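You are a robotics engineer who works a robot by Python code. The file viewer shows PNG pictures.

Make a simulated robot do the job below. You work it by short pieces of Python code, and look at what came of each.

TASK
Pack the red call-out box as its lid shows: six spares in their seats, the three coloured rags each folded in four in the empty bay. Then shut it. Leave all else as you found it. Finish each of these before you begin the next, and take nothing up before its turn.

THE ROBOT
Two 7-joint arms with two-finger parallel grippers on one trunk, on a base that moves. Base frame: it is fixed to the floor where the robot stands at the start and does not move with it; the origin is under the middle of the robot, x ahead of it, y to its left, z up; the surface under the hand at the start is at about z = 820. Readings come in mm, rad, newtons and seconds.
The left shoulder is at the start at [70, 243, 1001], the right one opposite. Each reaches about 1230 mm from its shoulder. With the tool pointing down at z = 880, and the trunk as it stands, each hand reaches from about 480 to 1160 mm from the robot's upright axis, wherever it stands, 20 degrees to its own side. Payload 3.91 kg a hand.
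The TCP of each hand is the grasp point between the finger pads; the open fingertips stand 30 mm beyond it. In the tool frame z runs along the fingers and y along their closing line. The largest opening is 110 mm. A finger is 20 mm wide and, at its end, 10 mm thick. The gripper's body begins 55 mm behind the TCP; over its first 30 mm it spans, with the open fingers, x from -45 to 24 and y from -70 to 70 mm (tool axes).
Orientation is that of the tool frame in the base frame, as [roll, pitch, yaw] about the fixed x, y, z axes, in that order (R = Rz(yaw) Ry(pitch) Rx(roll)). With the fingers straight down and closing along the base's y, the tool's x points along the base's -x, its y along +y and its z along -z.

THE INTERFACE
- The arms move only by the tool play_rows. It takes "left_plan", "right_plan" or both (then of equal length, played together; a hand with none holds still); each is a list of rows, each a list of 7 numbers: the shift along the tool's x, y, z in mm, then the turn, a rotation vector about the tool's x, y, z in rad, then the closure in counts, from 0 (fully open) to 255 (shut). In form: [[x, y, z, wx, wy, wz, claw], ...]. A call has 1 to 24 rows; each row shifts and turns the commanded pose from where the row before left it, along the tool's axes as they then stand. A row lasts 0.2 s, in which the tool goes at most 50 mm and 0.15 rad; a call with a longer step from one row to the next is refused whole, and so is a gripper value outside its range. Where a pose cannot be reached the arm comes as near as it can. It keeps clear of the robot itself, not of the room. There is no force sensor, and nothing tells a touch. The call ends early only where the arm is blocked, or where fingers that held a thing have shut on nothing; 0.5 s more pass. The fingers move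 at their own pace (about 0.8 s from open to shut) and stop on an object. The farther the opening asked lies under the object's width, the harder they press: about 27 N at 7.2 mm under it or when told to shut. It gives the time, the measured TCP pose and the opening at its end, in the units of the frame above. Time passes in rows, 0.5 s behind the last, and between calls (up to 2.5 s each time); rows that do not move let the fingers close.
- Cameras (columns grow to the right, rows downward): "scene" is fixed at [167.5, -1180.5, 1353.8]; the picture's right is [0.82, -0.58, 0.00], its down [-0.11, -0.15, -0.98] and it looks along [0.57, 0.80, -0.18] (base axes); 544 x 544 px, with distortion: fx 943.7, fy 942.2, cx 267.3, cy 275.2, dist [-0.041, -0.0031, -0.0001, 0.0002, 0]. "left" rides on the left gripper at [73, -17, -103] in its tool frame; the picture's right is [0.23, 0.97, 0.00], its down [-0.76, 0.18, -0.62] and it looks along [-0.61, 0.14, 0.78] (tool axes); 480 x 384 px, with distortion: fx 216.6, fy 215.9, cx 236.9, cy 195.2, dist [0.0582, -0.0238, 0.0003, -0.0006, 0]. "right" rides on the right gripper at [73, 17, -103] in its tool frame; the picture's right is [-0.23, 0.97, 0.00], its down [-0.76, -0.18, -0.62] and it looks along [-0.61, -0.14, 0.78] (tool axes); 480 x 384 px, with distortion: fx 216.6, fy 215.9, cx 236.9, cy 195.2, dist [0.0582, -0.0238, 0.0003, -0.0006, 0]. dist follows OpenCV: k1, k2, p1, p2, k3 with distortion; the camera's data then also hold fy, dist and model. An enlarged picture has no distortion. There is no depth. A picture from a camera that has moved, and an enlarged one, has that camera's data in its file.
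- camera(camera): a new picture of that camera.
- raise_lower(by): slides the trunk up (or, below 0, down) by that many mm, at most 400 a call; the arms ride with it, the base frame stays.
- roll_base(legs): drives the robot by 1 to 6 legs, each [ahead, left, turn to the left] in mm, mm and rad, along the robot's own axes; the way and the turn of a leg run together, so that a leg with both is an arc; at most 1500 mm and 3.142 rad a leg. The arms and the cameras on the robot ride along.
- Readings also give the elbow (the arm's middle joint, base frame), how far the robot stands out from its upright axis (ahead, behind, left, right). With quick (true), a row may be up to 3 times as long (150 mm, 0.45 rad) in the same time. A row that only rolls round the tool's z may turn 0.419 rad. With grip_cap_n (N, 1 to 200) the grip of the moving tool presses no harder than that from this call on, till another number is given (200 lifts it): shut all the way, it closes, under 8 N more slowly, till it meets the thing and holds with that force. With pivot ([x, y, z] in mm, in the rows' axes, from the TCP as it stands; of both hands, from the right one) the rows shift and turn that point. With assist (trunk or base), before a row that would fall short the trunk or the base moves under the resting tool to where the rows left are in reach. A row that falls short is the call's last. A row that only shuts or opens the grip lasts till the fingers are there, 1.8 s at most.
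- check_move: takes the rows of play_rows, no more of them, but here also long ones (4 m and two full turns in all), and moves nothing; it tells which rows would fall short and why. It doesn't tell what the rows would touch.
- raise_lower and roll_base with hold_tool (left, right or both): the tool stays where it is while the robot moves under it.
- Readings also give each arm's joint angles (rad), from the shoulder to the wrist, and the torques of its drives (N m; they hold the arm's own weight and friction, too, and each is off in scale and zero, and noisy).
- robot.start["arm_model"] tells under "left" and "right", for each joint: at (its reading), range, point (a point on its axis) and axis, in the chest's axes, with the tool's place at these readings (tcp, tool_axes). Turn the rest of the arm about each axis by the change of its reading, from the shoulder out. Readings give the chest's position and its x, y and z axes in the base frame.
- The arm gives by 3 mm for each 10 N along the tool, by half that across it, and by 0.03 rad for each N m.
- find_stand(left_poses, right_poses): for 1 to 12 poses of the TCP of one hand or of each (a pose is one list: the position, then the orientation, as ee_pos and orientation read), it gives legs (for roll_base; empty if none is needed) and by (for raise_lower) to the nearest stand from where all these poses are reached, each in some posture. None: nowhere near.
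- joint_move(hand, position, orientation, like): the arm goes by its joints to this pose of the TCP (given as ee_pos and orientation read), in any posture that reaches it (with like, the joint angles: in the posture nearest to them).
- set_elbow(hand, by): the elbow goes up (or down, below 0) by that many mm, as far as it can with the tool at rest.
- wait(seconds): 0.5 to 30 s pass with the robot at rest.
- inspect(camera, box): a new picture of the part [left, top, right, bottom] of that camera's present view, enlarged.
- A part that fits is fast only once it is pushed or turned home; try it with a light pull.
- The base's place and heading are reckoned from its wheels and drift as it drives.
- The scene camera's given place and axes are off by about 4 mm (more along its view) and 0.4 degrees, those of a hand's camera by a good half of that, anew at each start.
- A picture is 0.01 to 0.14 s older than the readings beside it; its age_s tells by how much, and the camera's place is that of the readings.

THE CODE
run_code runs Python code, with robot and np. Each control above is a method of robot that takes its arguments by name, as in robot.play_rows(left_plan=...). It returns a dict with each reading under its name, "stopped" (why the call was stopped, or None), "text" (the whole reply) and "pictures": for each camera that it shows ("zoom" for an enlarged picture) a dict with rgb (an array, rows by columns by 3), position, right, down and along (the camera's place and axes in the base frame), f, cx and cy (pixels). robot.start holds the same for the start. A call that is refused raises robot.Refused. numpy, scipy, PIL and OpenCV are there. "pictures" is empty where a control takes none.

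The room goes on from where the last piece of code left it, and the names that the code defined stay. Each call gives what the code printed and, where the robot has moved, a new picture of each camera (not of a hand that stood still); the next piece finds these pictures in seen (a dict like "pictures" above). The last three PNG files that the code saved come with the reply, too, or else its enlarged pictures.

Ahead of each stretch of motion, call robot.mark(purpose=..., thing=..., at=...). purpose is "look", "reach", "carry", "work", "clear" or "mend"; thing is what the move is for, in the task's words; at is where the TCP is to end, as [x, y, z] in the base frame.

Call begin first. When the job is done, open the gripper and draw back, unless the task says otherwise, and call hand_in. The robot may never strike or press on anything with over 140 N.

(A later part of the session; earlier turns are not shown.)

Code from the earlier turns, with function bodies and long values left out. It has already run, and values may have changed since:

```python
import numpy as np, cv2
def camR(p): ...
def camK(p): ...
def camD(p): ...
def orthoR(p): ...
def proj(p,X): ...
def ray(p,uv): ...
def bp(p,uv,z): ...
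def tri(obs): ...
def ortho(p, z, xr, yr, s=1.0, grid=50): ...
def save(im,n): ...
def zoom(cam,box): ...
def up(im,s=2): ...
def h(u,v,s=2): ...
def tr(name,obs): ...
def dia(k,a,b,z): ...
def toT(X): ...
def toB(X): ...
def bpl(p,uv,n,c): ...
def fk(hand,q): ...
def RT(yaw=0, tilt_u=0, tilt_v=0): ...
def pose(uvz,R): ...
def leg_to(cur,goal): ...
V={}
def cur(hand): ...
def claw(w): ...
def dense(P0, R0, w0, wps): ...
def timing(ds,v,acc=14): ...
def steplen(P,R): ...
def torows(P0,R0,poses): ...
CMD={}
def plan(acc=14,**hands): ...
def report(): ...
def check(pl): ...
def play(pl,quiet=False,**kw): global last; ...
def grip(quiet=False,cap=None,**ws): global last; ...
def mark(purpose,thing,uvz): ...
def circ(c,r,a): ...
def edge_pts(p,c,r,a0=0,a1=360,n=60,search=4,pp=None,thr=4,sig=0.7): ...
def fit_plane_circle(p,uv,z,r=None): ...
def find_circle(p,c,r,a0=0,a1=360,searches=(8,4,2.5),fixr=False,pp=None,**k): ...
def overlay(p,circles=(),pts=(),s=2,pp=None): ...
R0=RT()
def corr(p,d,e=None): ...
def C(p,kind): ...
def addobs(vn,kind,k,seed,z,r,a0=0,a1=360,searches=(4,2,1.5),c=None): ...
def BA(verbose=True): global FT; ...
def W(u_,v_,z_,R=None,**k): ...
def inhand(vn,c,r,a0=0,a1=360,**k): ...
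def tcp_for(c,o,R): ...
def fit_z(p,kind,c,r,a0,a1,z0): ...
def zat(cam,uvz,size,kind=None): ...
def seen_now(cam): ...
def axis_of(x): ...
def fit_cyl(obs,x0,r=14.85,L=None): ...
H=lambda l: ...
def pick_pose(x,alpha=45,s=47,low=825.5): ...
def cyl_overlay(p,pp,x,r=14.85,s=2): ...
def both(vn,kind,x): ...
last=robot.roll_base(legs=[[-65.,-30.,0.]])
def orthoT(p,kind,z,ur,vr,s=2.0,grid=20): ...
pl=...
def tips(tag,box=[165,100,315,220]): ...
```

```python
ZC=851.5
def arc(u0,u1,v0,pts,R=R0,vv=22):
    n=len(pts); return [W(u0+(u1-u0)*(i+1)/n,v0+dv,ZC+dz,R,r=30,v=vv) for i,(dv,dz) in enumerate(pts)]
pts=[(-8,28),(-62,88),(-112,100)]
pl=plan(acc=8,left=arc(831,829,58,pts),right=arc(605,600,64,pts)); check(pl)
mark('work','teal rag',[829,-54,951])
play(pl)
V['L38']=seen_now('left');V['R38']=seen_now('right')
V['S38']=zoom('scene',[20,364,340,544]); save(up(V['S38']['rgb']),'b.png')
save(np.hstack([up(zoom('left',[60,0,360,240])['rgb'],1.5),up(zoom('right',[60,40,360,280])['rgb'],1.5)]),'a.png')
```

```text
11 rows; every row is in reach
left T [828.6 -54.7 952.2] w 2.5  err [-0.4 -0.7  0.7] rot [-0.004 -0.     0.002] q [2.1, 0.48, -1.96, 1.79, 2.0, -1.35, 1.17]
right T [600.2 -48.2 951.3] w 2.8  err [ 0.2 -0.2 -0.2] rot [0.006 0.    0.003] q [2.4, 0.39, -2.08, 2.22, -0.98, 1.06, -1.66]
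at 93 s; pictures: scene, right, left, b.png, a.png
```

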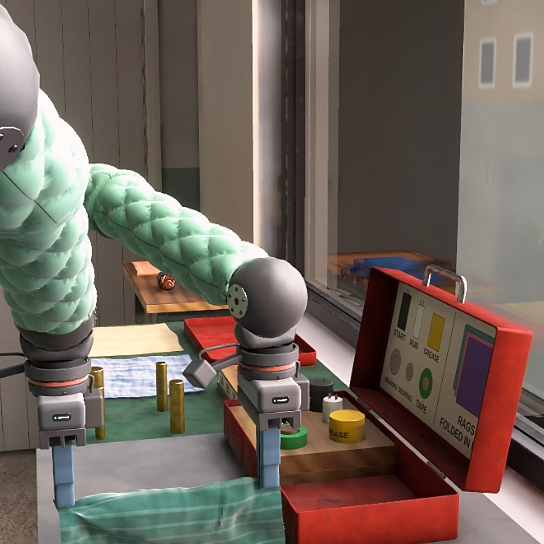

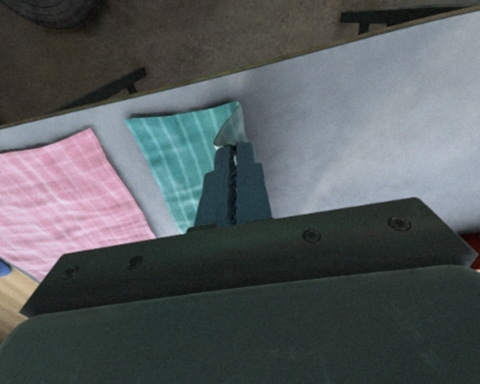

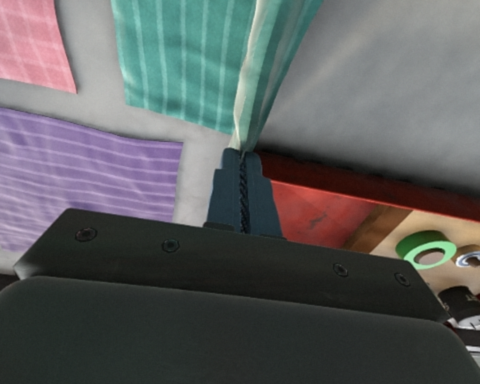

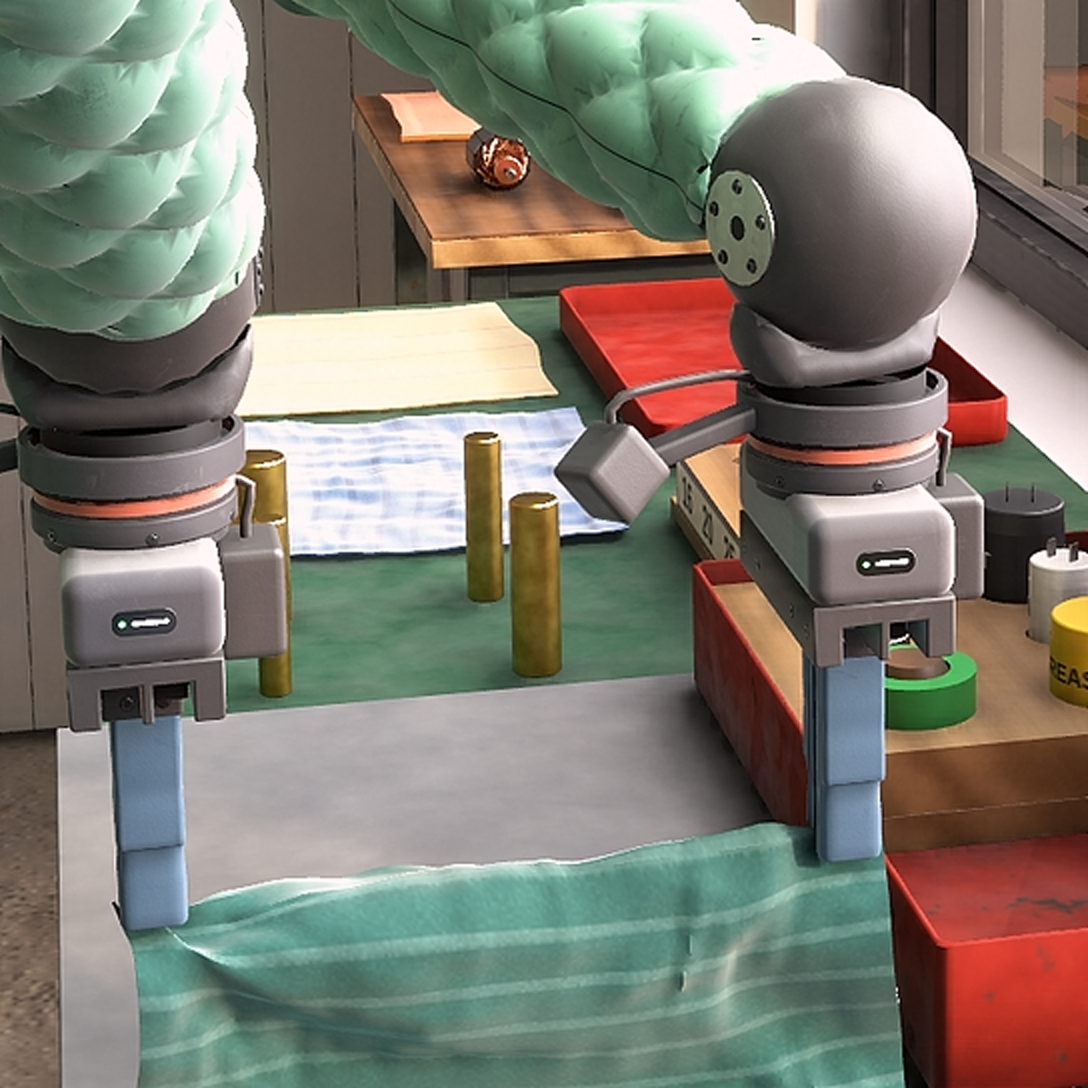

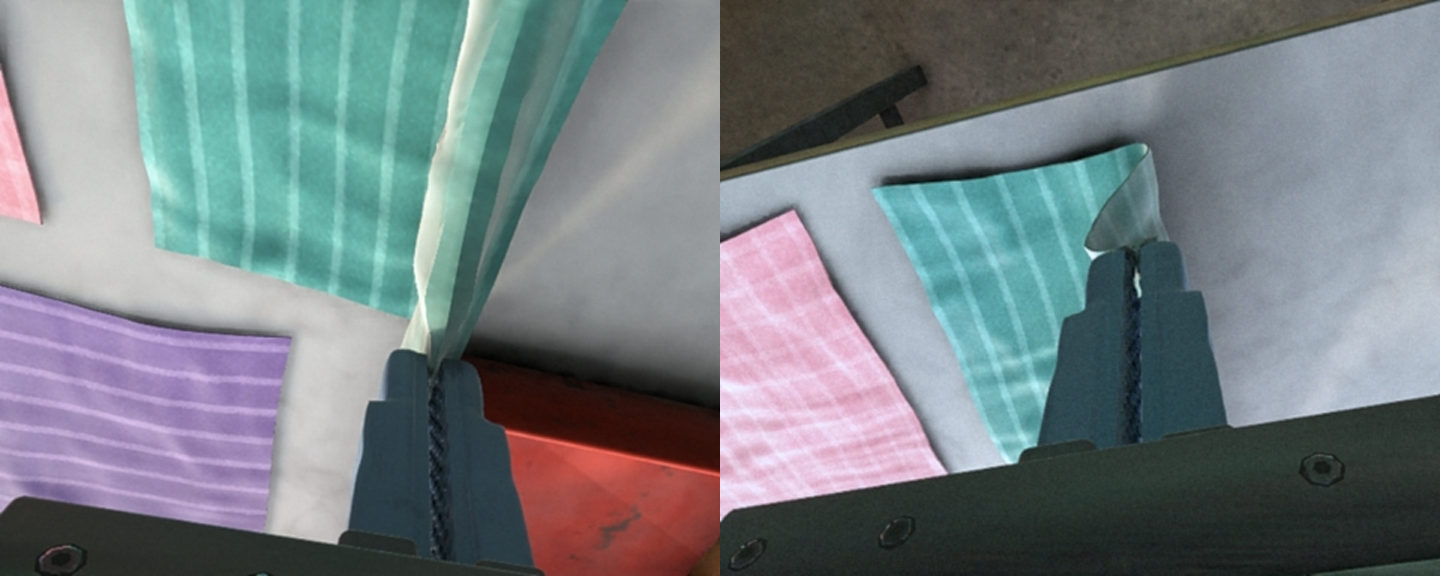

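```python
def pt(vn,kind,uvs,z=822): return toT(bp(C(V[vn],kind),uvs,z)).round(1)
print('FR',pt('L38','left',[(126,106)]),'pinkFL',pt('L38','left',[(77,94)]),'purpleNL',pt('L38','left',[(183,143)]))
print('NR',pt('R38','right',[(124,118)]),'bend',pt('R38','right',[(238,102)],828))
save(orthoT(V['L38'],'left',822,(730,900),(-260,40),3),'a.png'); save(orthoT(V['R38'],'right',822,(550,750),(-260,40),3),'b.png')
```

```text
FR [[ 847.9 -167.1  822. ]] pinkFL [[ 847.6 -211.7  822. ]] purpleNL [[ 874.6 -108.6  822. ]]
NR [[ 579.1 -163.1  822. ]] bend [[587.7 -42.6 828. ]]
at 93 s; pictures: a.png, b.png
```

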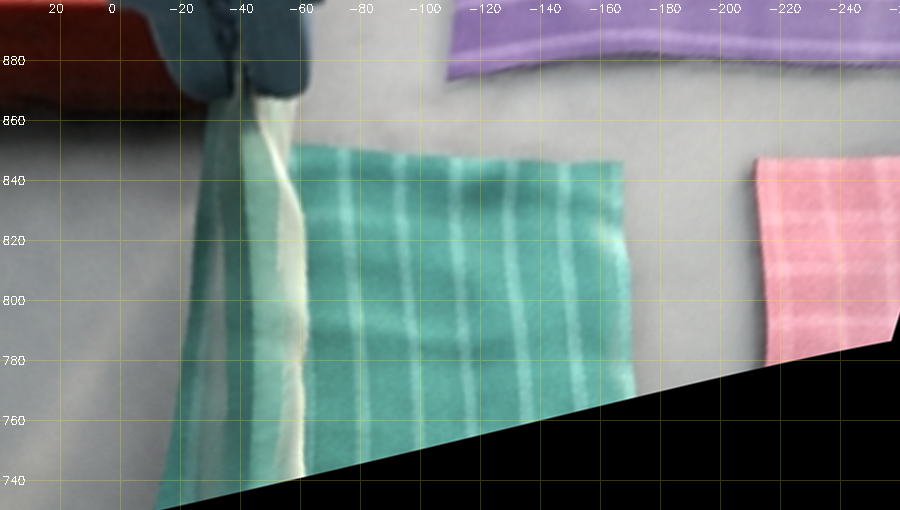

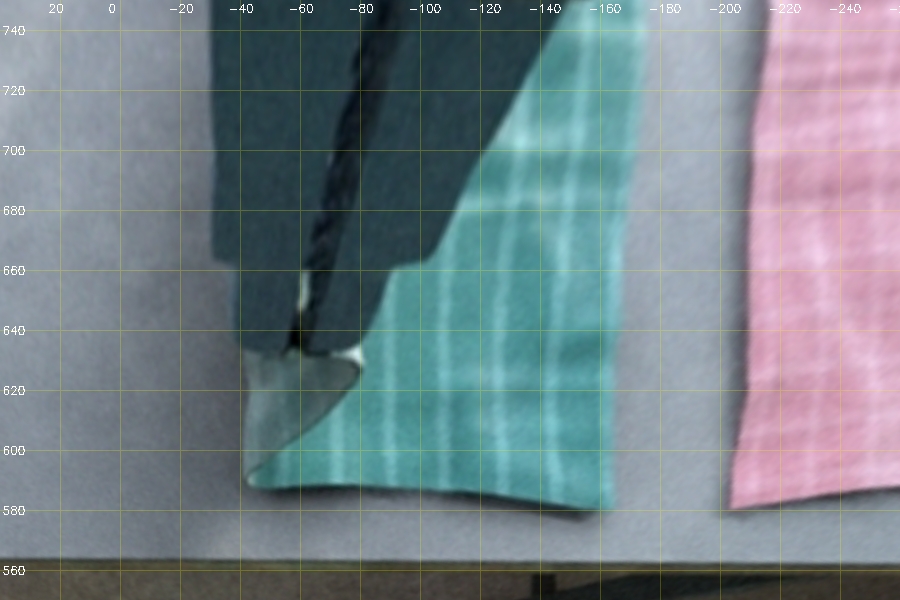

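```python
def WT(u_,v_,z_,R,**k):
    d=dict(p=toB([u_,v_,z_])-30*R[:,2],R=R,**k); return d
def tip(hd):
    P,R=CMD.get(hd) or cur(hd); return toT(P+30*R[:,2])
pl=plan(acc=8,left=[WT(828,-102,885,RT(0,0,16),r=30,v=20),WT(828,-124,845,RT(0,0,28),r=10,v=18),WT(828,-130,832,RT(0,0,30),v=10)],
              right=[WT(598,-97,885,RT(0,0,16),r=30,v=20),WT(597,-120,845,RT(0,0,28),r=10,v=18),WT(597,-126,832,RT(0,0,30),v=10)]); check(pl)
mark('work','teal rag',[828,-145,858])
play(pl)
V['L39']=seen_now('left');V['R39']=seen_now('right')
tips('39',[130,60,350,236])
```

```text
12 rows; every row is in reach
left T [ 827.7 -147.4  858.7] w 2.5  err [-0.3 -2.4  0.7] rot [-0.003  0.005  0.002] q [2.06, 0.09, -2.12, 1.61, 1.94, -1.6, 1.29]
right T [ 597.3 -141.9  857.7] w 2.5  err [ 0.3 -0.9 -0.3] rot [-0.     0.002  0.002] q [2.22, 0.8, -2.21, 2.42, -1.28, 0.64, -1.77]
at 96 s; pictures: scene, right, left, a.png
```

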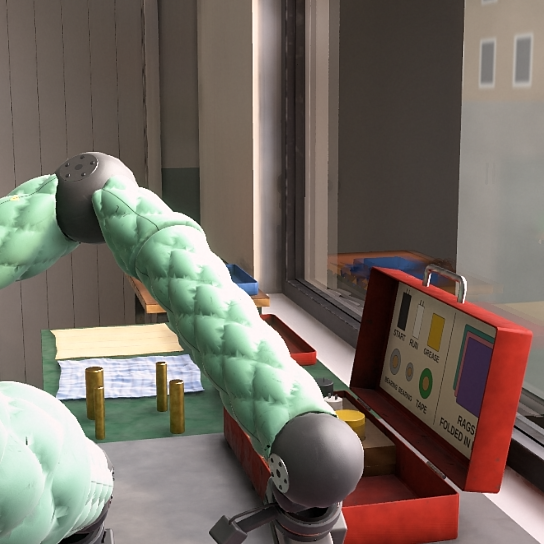

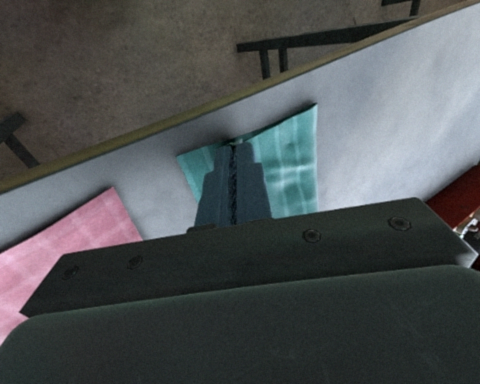

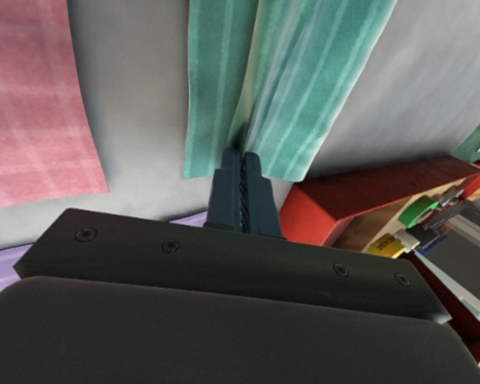

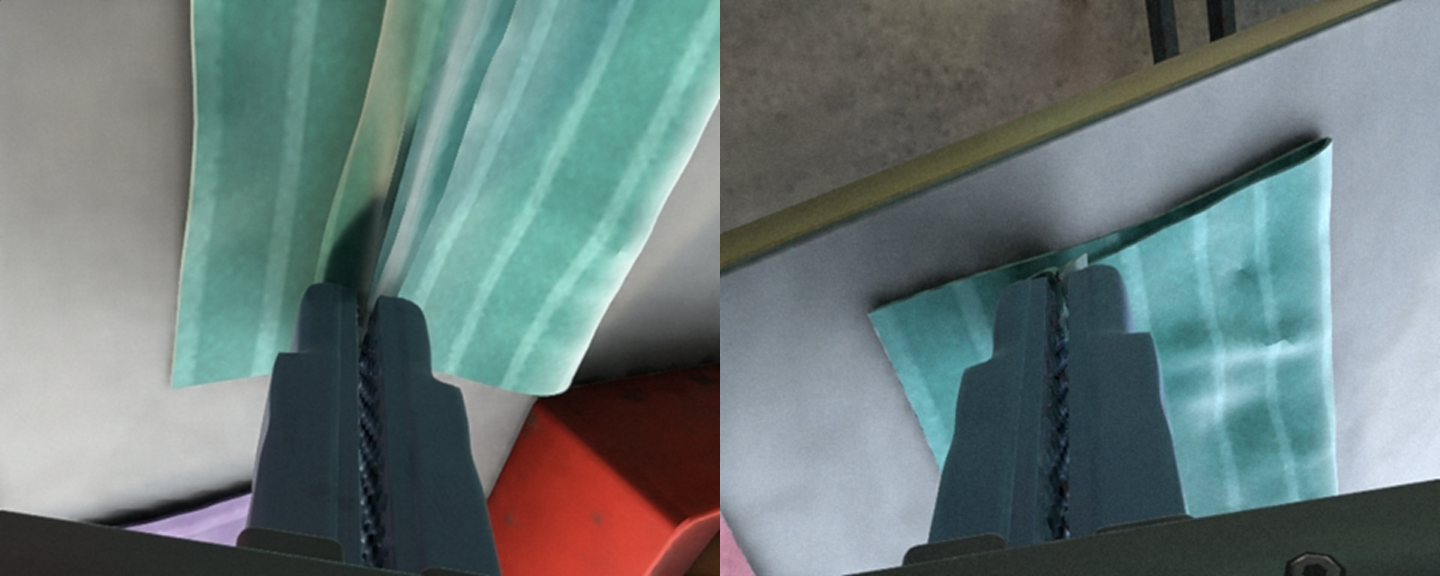

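```python
print('crease far',pt('L39','left',[(303,180)],826),'near',pt('R39','right',[(317,103)],826),'FR',pt('L39','left',[(184,178)]),'NR',pt('R39','right',[(176,155)]))
R30=RT(0,0,30)
mark('clear','teal rag',[828,-146,863])
play(plan(acc=3,left=[WT(828,-131,837,R30,w=28,v=2)],right=[WT(597,-127,837,R30,w=28,v=2)]))
V['L40']=seen_now('left');V['R40']=seen_now('right')
tips('40',[130,60,350,236])
```

```text
crease far [[ 817.7 -104.9  826. ]] near [[576.2 -85.2 826. ]] FR [[ 817.7 -147.9  822. ]] NR [[ 574.7 -134.5  822. ]]
left T [ 827.7 -146.3  863.4] w 27.5  err [-0.3 -0.3  0.4] rot [-0.003  0.005 -0.004] q [2.07, 0.09, -2.13, 1.61, 1.95, -1.6, 1.28]
right T [ 596.8 -141.   862. ] w 27.8  err [-0.2  1.  -1. ] rot [0.002 0.003 0.002] q [2.22, 0.8, -2.2, 2.42, -1.27, 0.64, -1.78]
at 98 s; pictures: scene, right, left, a.png
```

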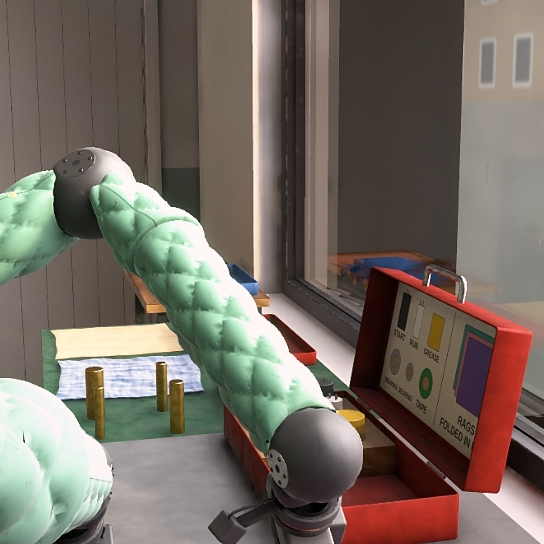

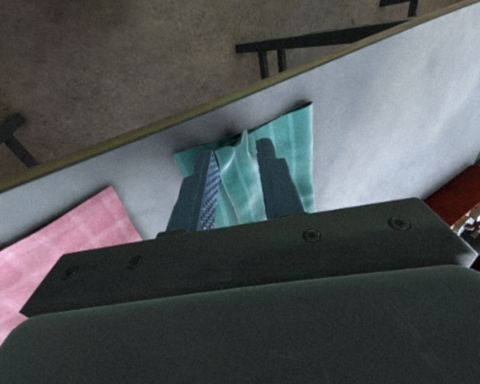

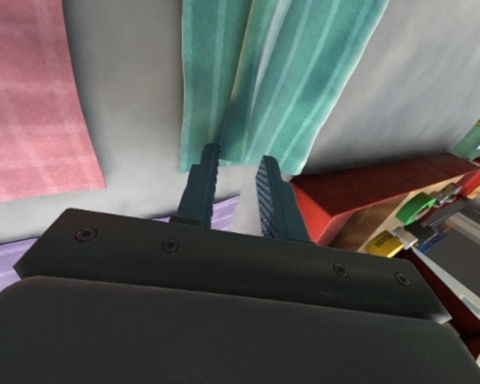

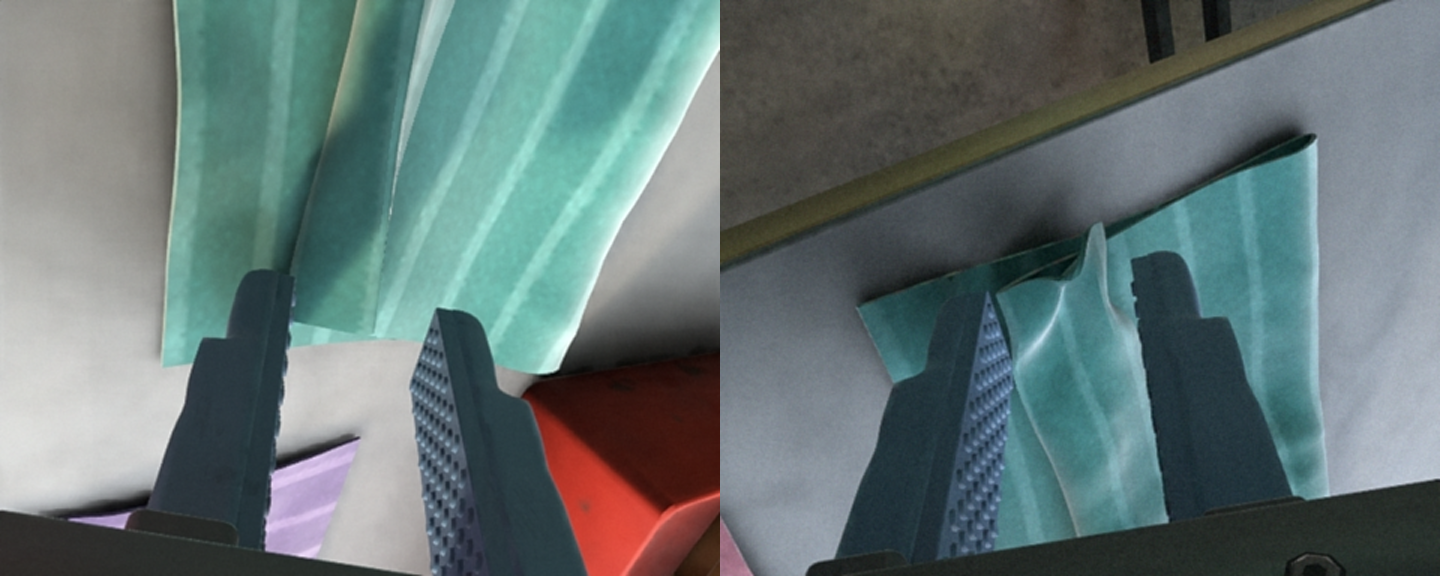

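```python
V['L40f']=seen_now('left');V['R40f']=seen_now('right')
zl=zoom('left',[140,0,400,208]); zr=zoom('right',[150,80,340,232])
save(np.vstack([orthoT(zl,'left',825,(740,870),(-200,-10),4,10),orthoT(zr,'right',825,(560,690),(-200,-10),4,10)]),'a.png')
save(up(zoom('right',[200,110,290,182])['rgb']),'b.png'); save(up(zoom('left',[190,90,290,170])['rgb']),'c.png')
```

```text
at 98 s; pictures: a.png, b.png, c.png
```

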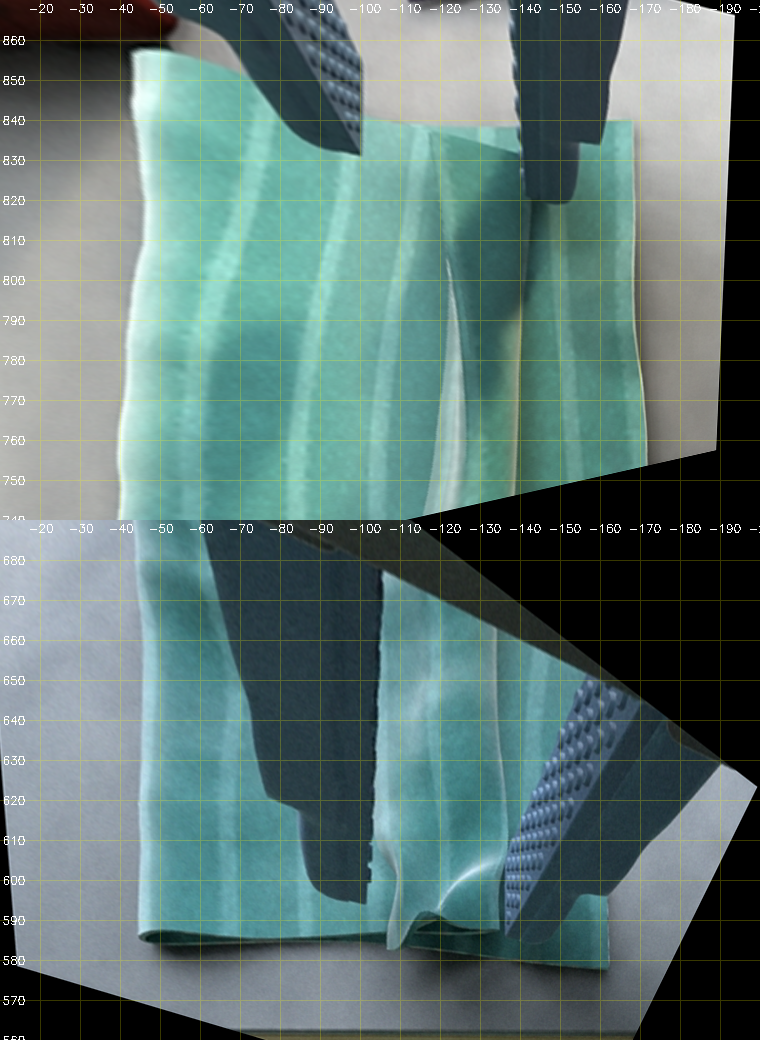

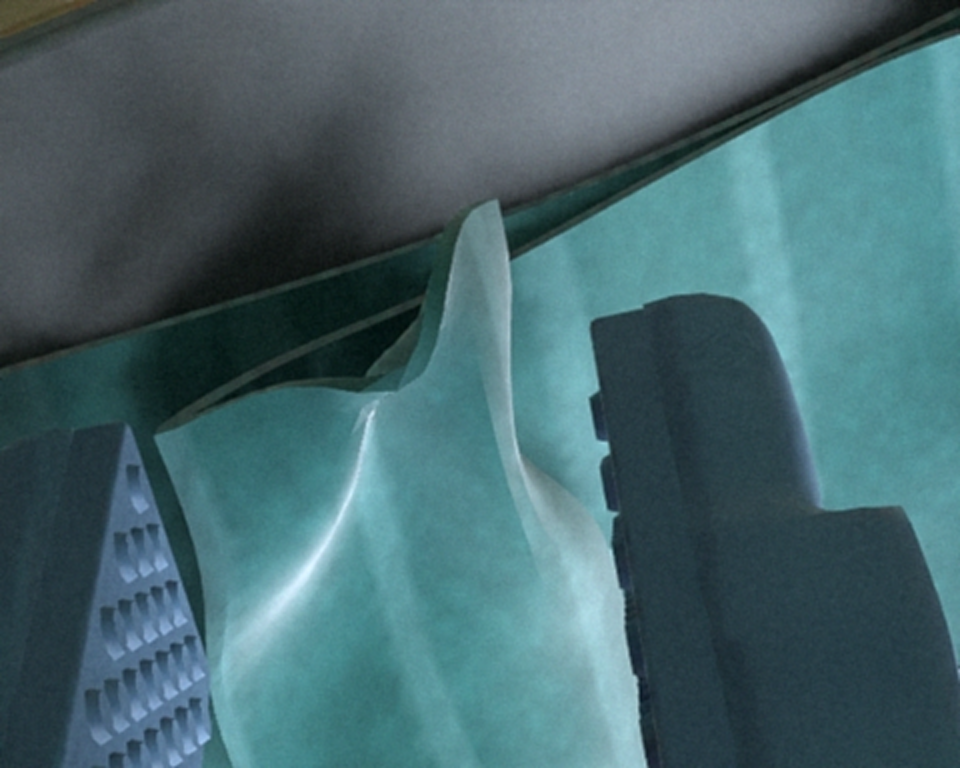

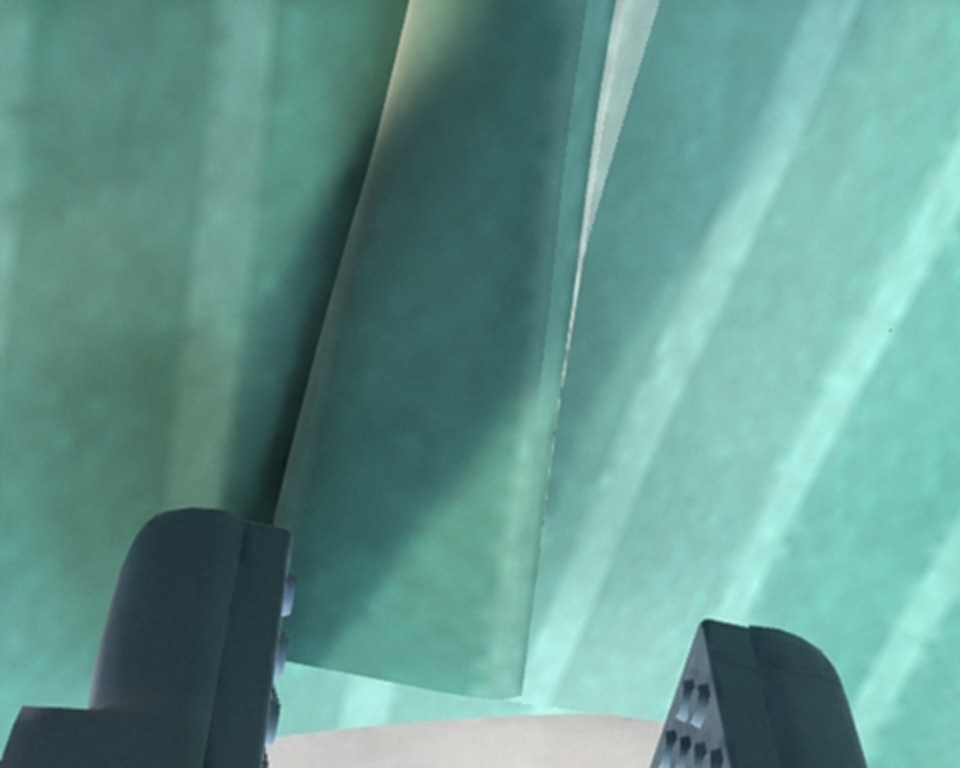

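```python
pl=plan(acc=10,left=[WT(829,-128,862,RT(0,0,24),r=15),WT(835,-62,856,R0,w=26,r=18),WT(835,-62,821.3,R0,v=12)],
               right=[WT(598,-124,862,RT(0,0,24),r=15),WT(600,-63,856,R0,w=26,r=18),WT(600,-63,821.3,R0,v=12)]); check(pl)
mark('mend','teal rag',[835,-62,851])
play(pl)
def tips(tag,box=[165,100,315,220],fn='a.png'):
    V['L'+tag+'z']=zoom('left',box); V['R'+tag+'z']=zoom('right',box)
    save(np.hstack([up(V['L'+tag+'z']['rgb'],1.5),up(V['R'+tag+'z']['rgb'],1.5)]),fn)
tips('41',[140,80,330,232])
```

```text
11 rows; every row is in reach
left T [834.3 -61.4 852.3] w 24.8  err [-0.7  0.6  1. ] rot [-0.009  0.002 -0.002] q [2.0, 0.45, -2.03, 1.8, 1.9, -1.24, 1.2]
right T [599.1 -60.7 852.5] w 24.5  err [-0.9  2.3  1.2] rot [-0. -0.  0.] q [2.31, 0.34, -2.19, 2.28, -1.17, 0.92, -1.56]
at 100 s; pictures: scene, right, left, a.png
```

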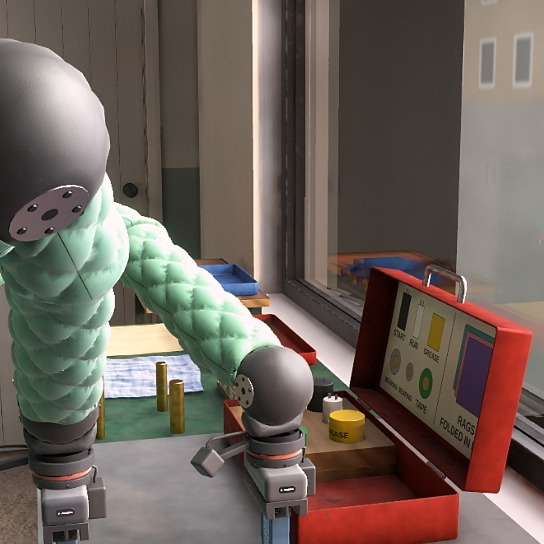

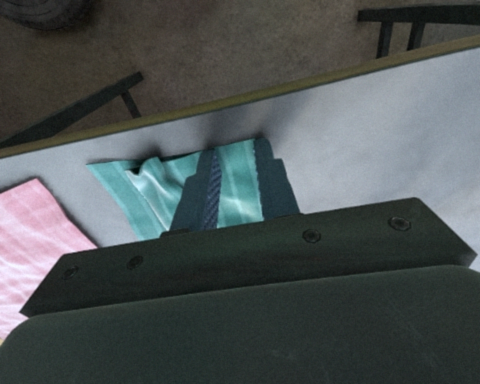

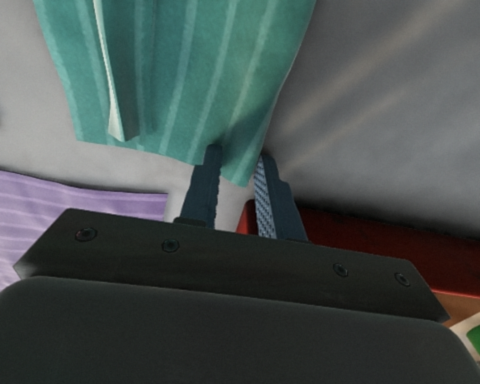

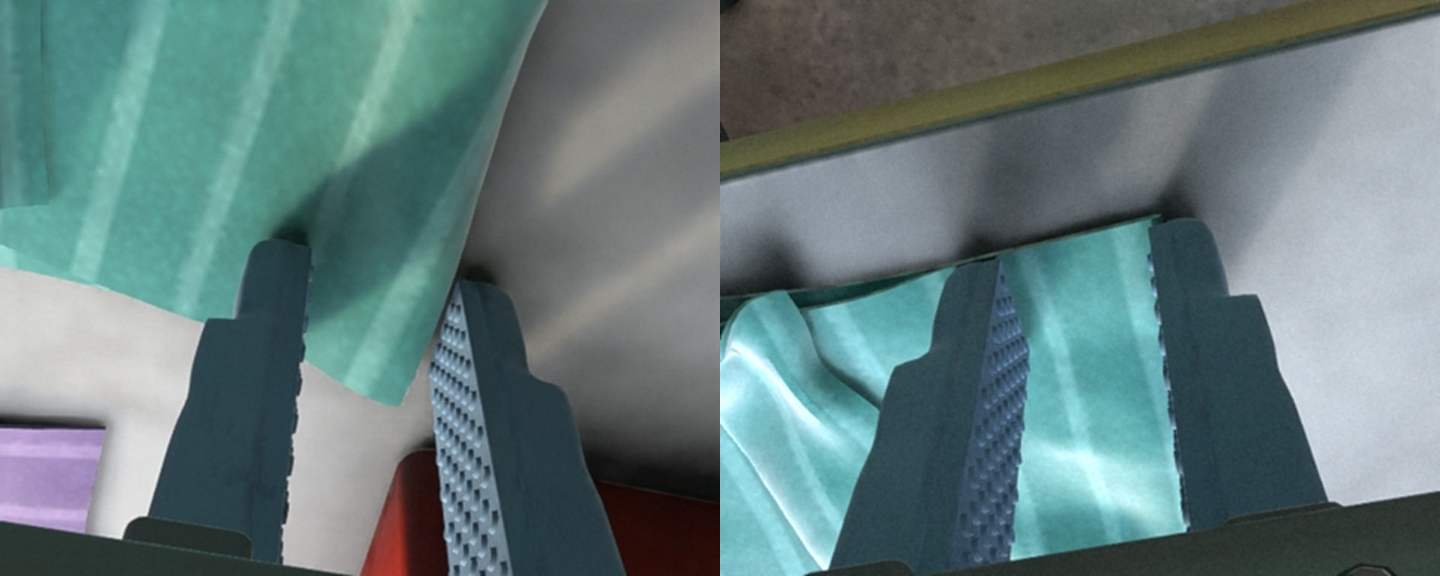

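```python
grip(left=0,right=0,cap=25)
tips('42',[140,80,330,232])
wl,wr=last['left_gripper_width'],last['right_gripper_width']
if min(wl,wr)>1.5:
    mark('mend','teal rag',[835,-80,995])
    play(plan(acc=8,left=[WT(835,-64,850,R0,r=20,v=20),WT(833,-85,965,R0,v=26)],right=[WT(600,-65,850,R0,r=20,v=20),WT(601,-85,965,R0,v=26)]))
    tips('43',[90,0,390,240],'b.png')
    save(up(zoom('scene',[20,364,340,544])['rgb']),'c.png')
```

```text
left T [834.9 -61.4 852.4] w 7.8  err [-0.1  0.6  1.1] rot [-0.009  0.002  0.   ] q [2.0, 0.45, -2.03, 1.8, 1.9, -1.24, 1.2]
right T [599.1 -60.5 852.6] w 0.0  err [-0.9  2.5  1.3] rot [-0. -0.  0.] q [2.31, 0.34, -2.19, 2.28, -1.17, 0.92, -1.56]
at 102 s; pictures: scene, right, left, a.png
```

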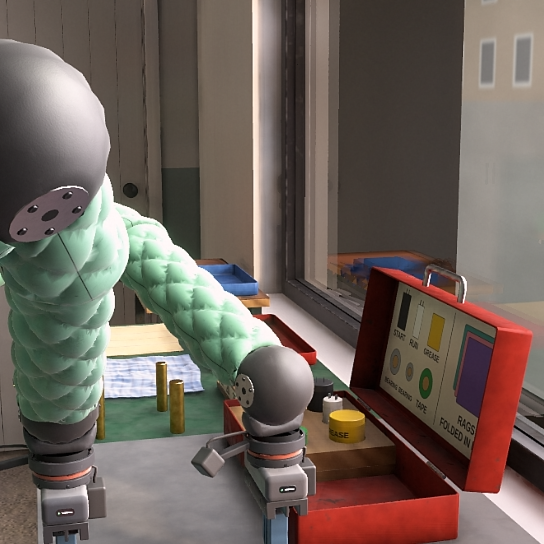

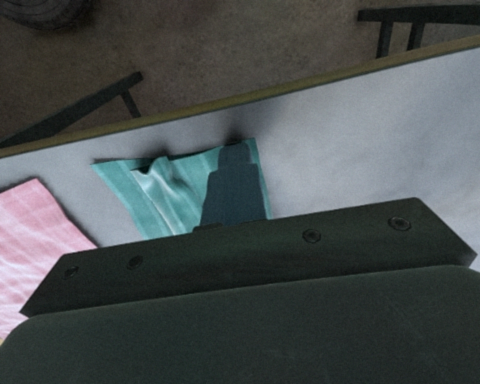

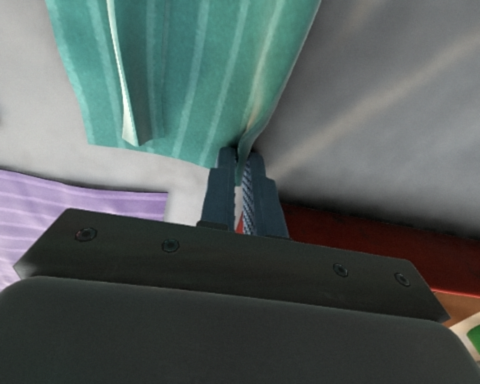

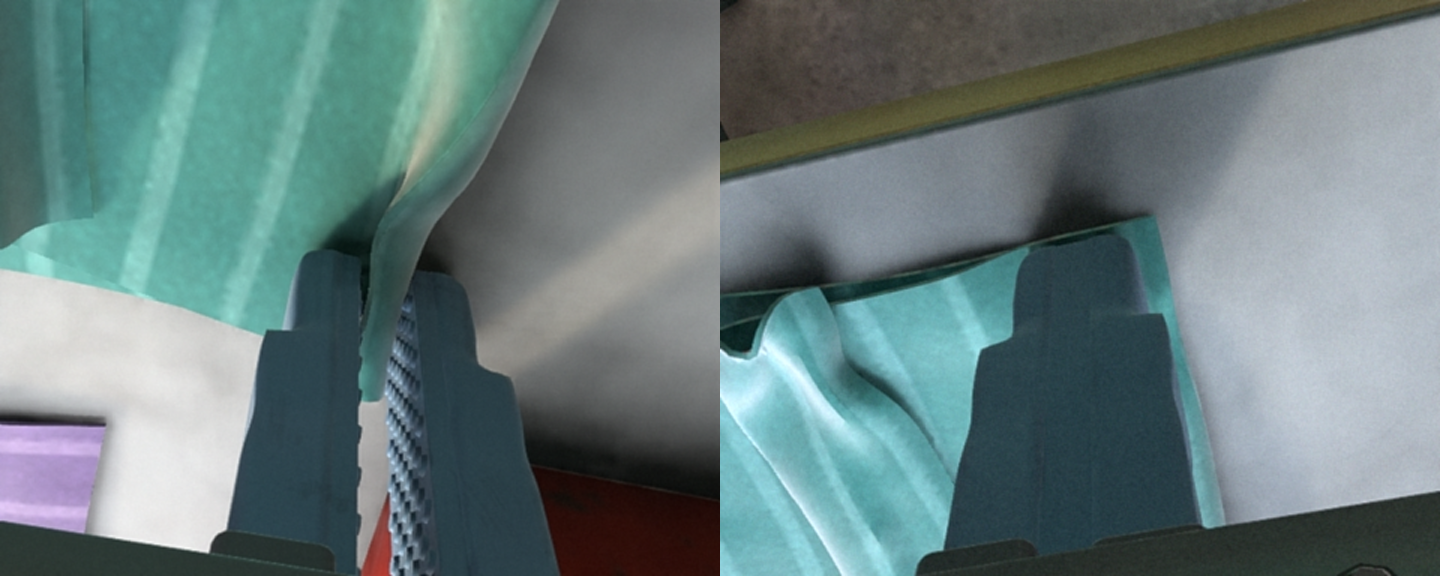

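```python
mark('mend','teal rag',[600,-57,851])
play(plan(acc=4,right=[WT(600,-60,829,R0,w=10,v=6),WT(600,-57,829,R0,w=27,v=1.5)]),quiet=True)
play(plan(acc=6,right=[WT(600,-57,818.5,R0,v=8)]))
z1=zoom('right',[165,100,315,220])
grip(right=0)
z2=zoom('right',[165,100,315,220])
save(np.hstack([up(z1['rgb'],1.5),up(z2['rgb'],1.5)]),'a.png')
```

```text
left T [834.6 -61.2 852.5] w 7.8  err [-0.4  0.8  1.2] rot [-0.009 -0.     0.   ] q [2.0, 0.45, -2.03, 1.8, 1.9, -1.24, 1.2]
right T [599.3 -55.9 852.2] w 27.0  err [-0.7  1.1  3.7] rot [-0.006  0.002  0.002] q [2.3, 0.33, -2.18, 2.27, -1.17, 0.93, -1.56]
left T [834.9 -61.3 852.4] w 7.8  err [-0.1  0.7  1.1] rot [-0.009  0.002  0.   ] q [2.0, 0.45, -2.03, 1.8, 1.9, -1.24, 1.2]
right T [599.8 -55.9 852.4] w 3.5  err [-0.2  1.1  3.9] rot [-0.004 -0.     0.003] q [2.3, 0.33, -2.18, 2.27, -1.17, 0.93, -1.56]
at 110 s; pictures: scene, right, a.png
```

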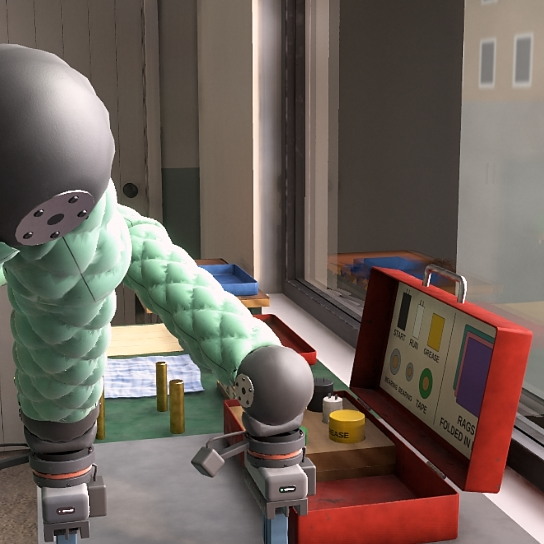

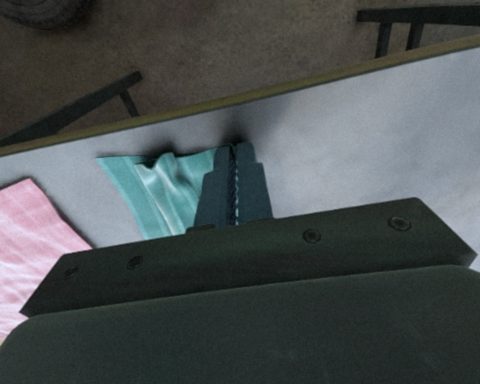

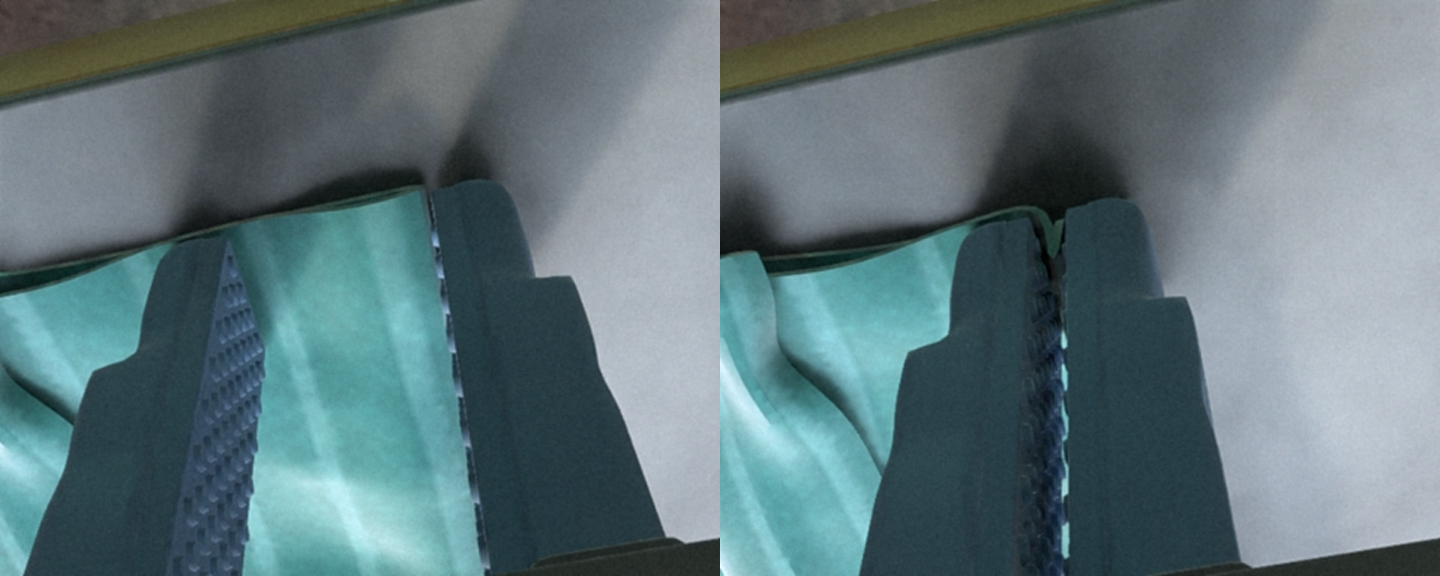

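```python
mark('mend','teal rag',[835,-85,1000])
play(plan(acc=8,left=[WT(835,-63,850,R0,r=20,v=20),WT(834,-85,968,R0,v=26)],right=[WT(600,-59,850,R0,r=20,v=20),WT(601,-85,968,R0,v=26)]))
tips('43',[90,0,390,240],'b.png')
save(up(zoom('scene',[20,364,340,544])['rgb']),'c.png')
```

```text
left T [834.4 -84.7 998.3] w 7.5  err [0.4 0.3 0.3] rot [-0.002  0.    -0.002] q [2.13, 0.42, -1.93, 1.72, 2.05, -1.4, 1.16]
right T [600.  -83.7 997.1] w 2.5  err [-1.   1.3 -0.9] rot [0.    0.002 0.002] q [2.46, 0.48, -2.05, 2.23, -0.93, 1.15, -1.73]
at 114 s; pictures: scene, right, left, b.png, c.png
```

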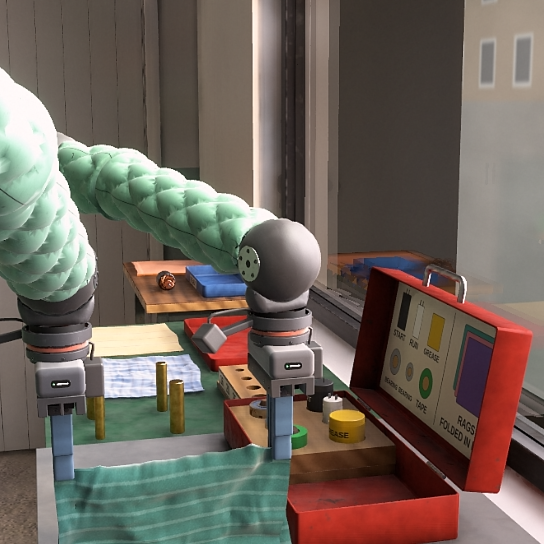

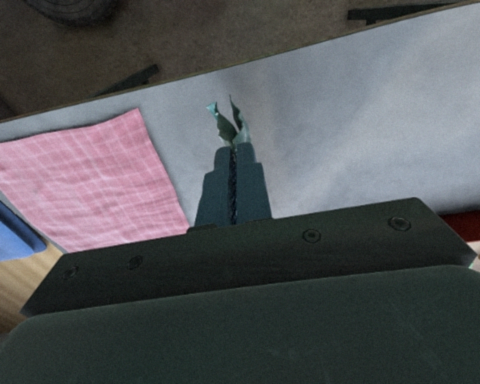

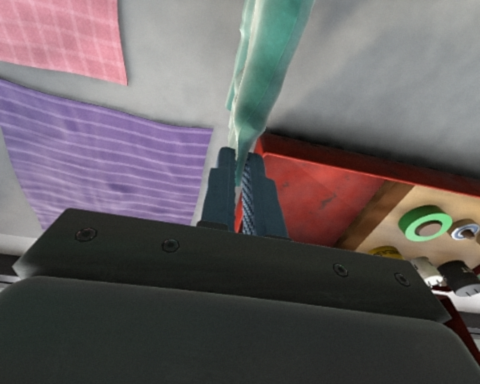

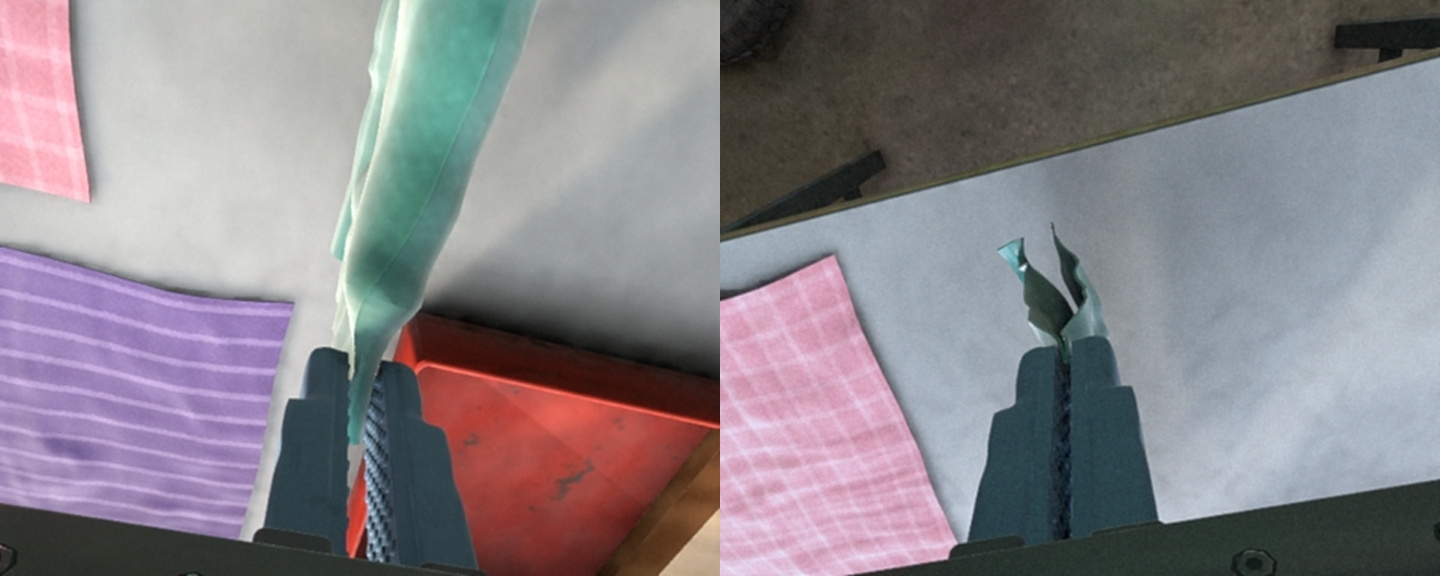

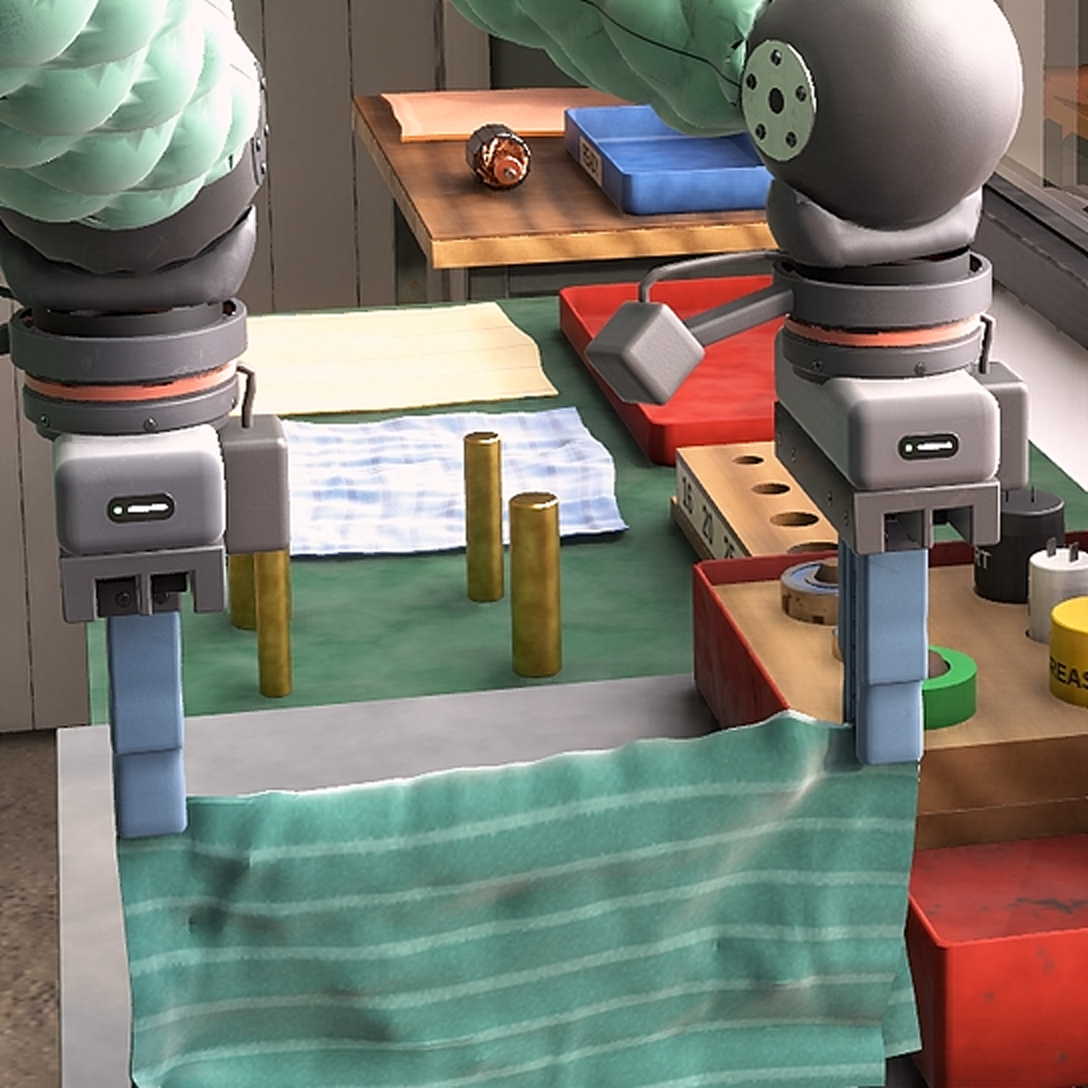

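```python
save(up(zoom('right',[190,82,280,154])['rgb']),'a.png'); save(up(zoom('left',[190,30,330,142])['rgb']),'b.png'); save(up(zoom('scene',[200,444,300,544])['rgb']),'c.png')
```

```text
at 114 s; pictures: a.png, b.png, c.png
```

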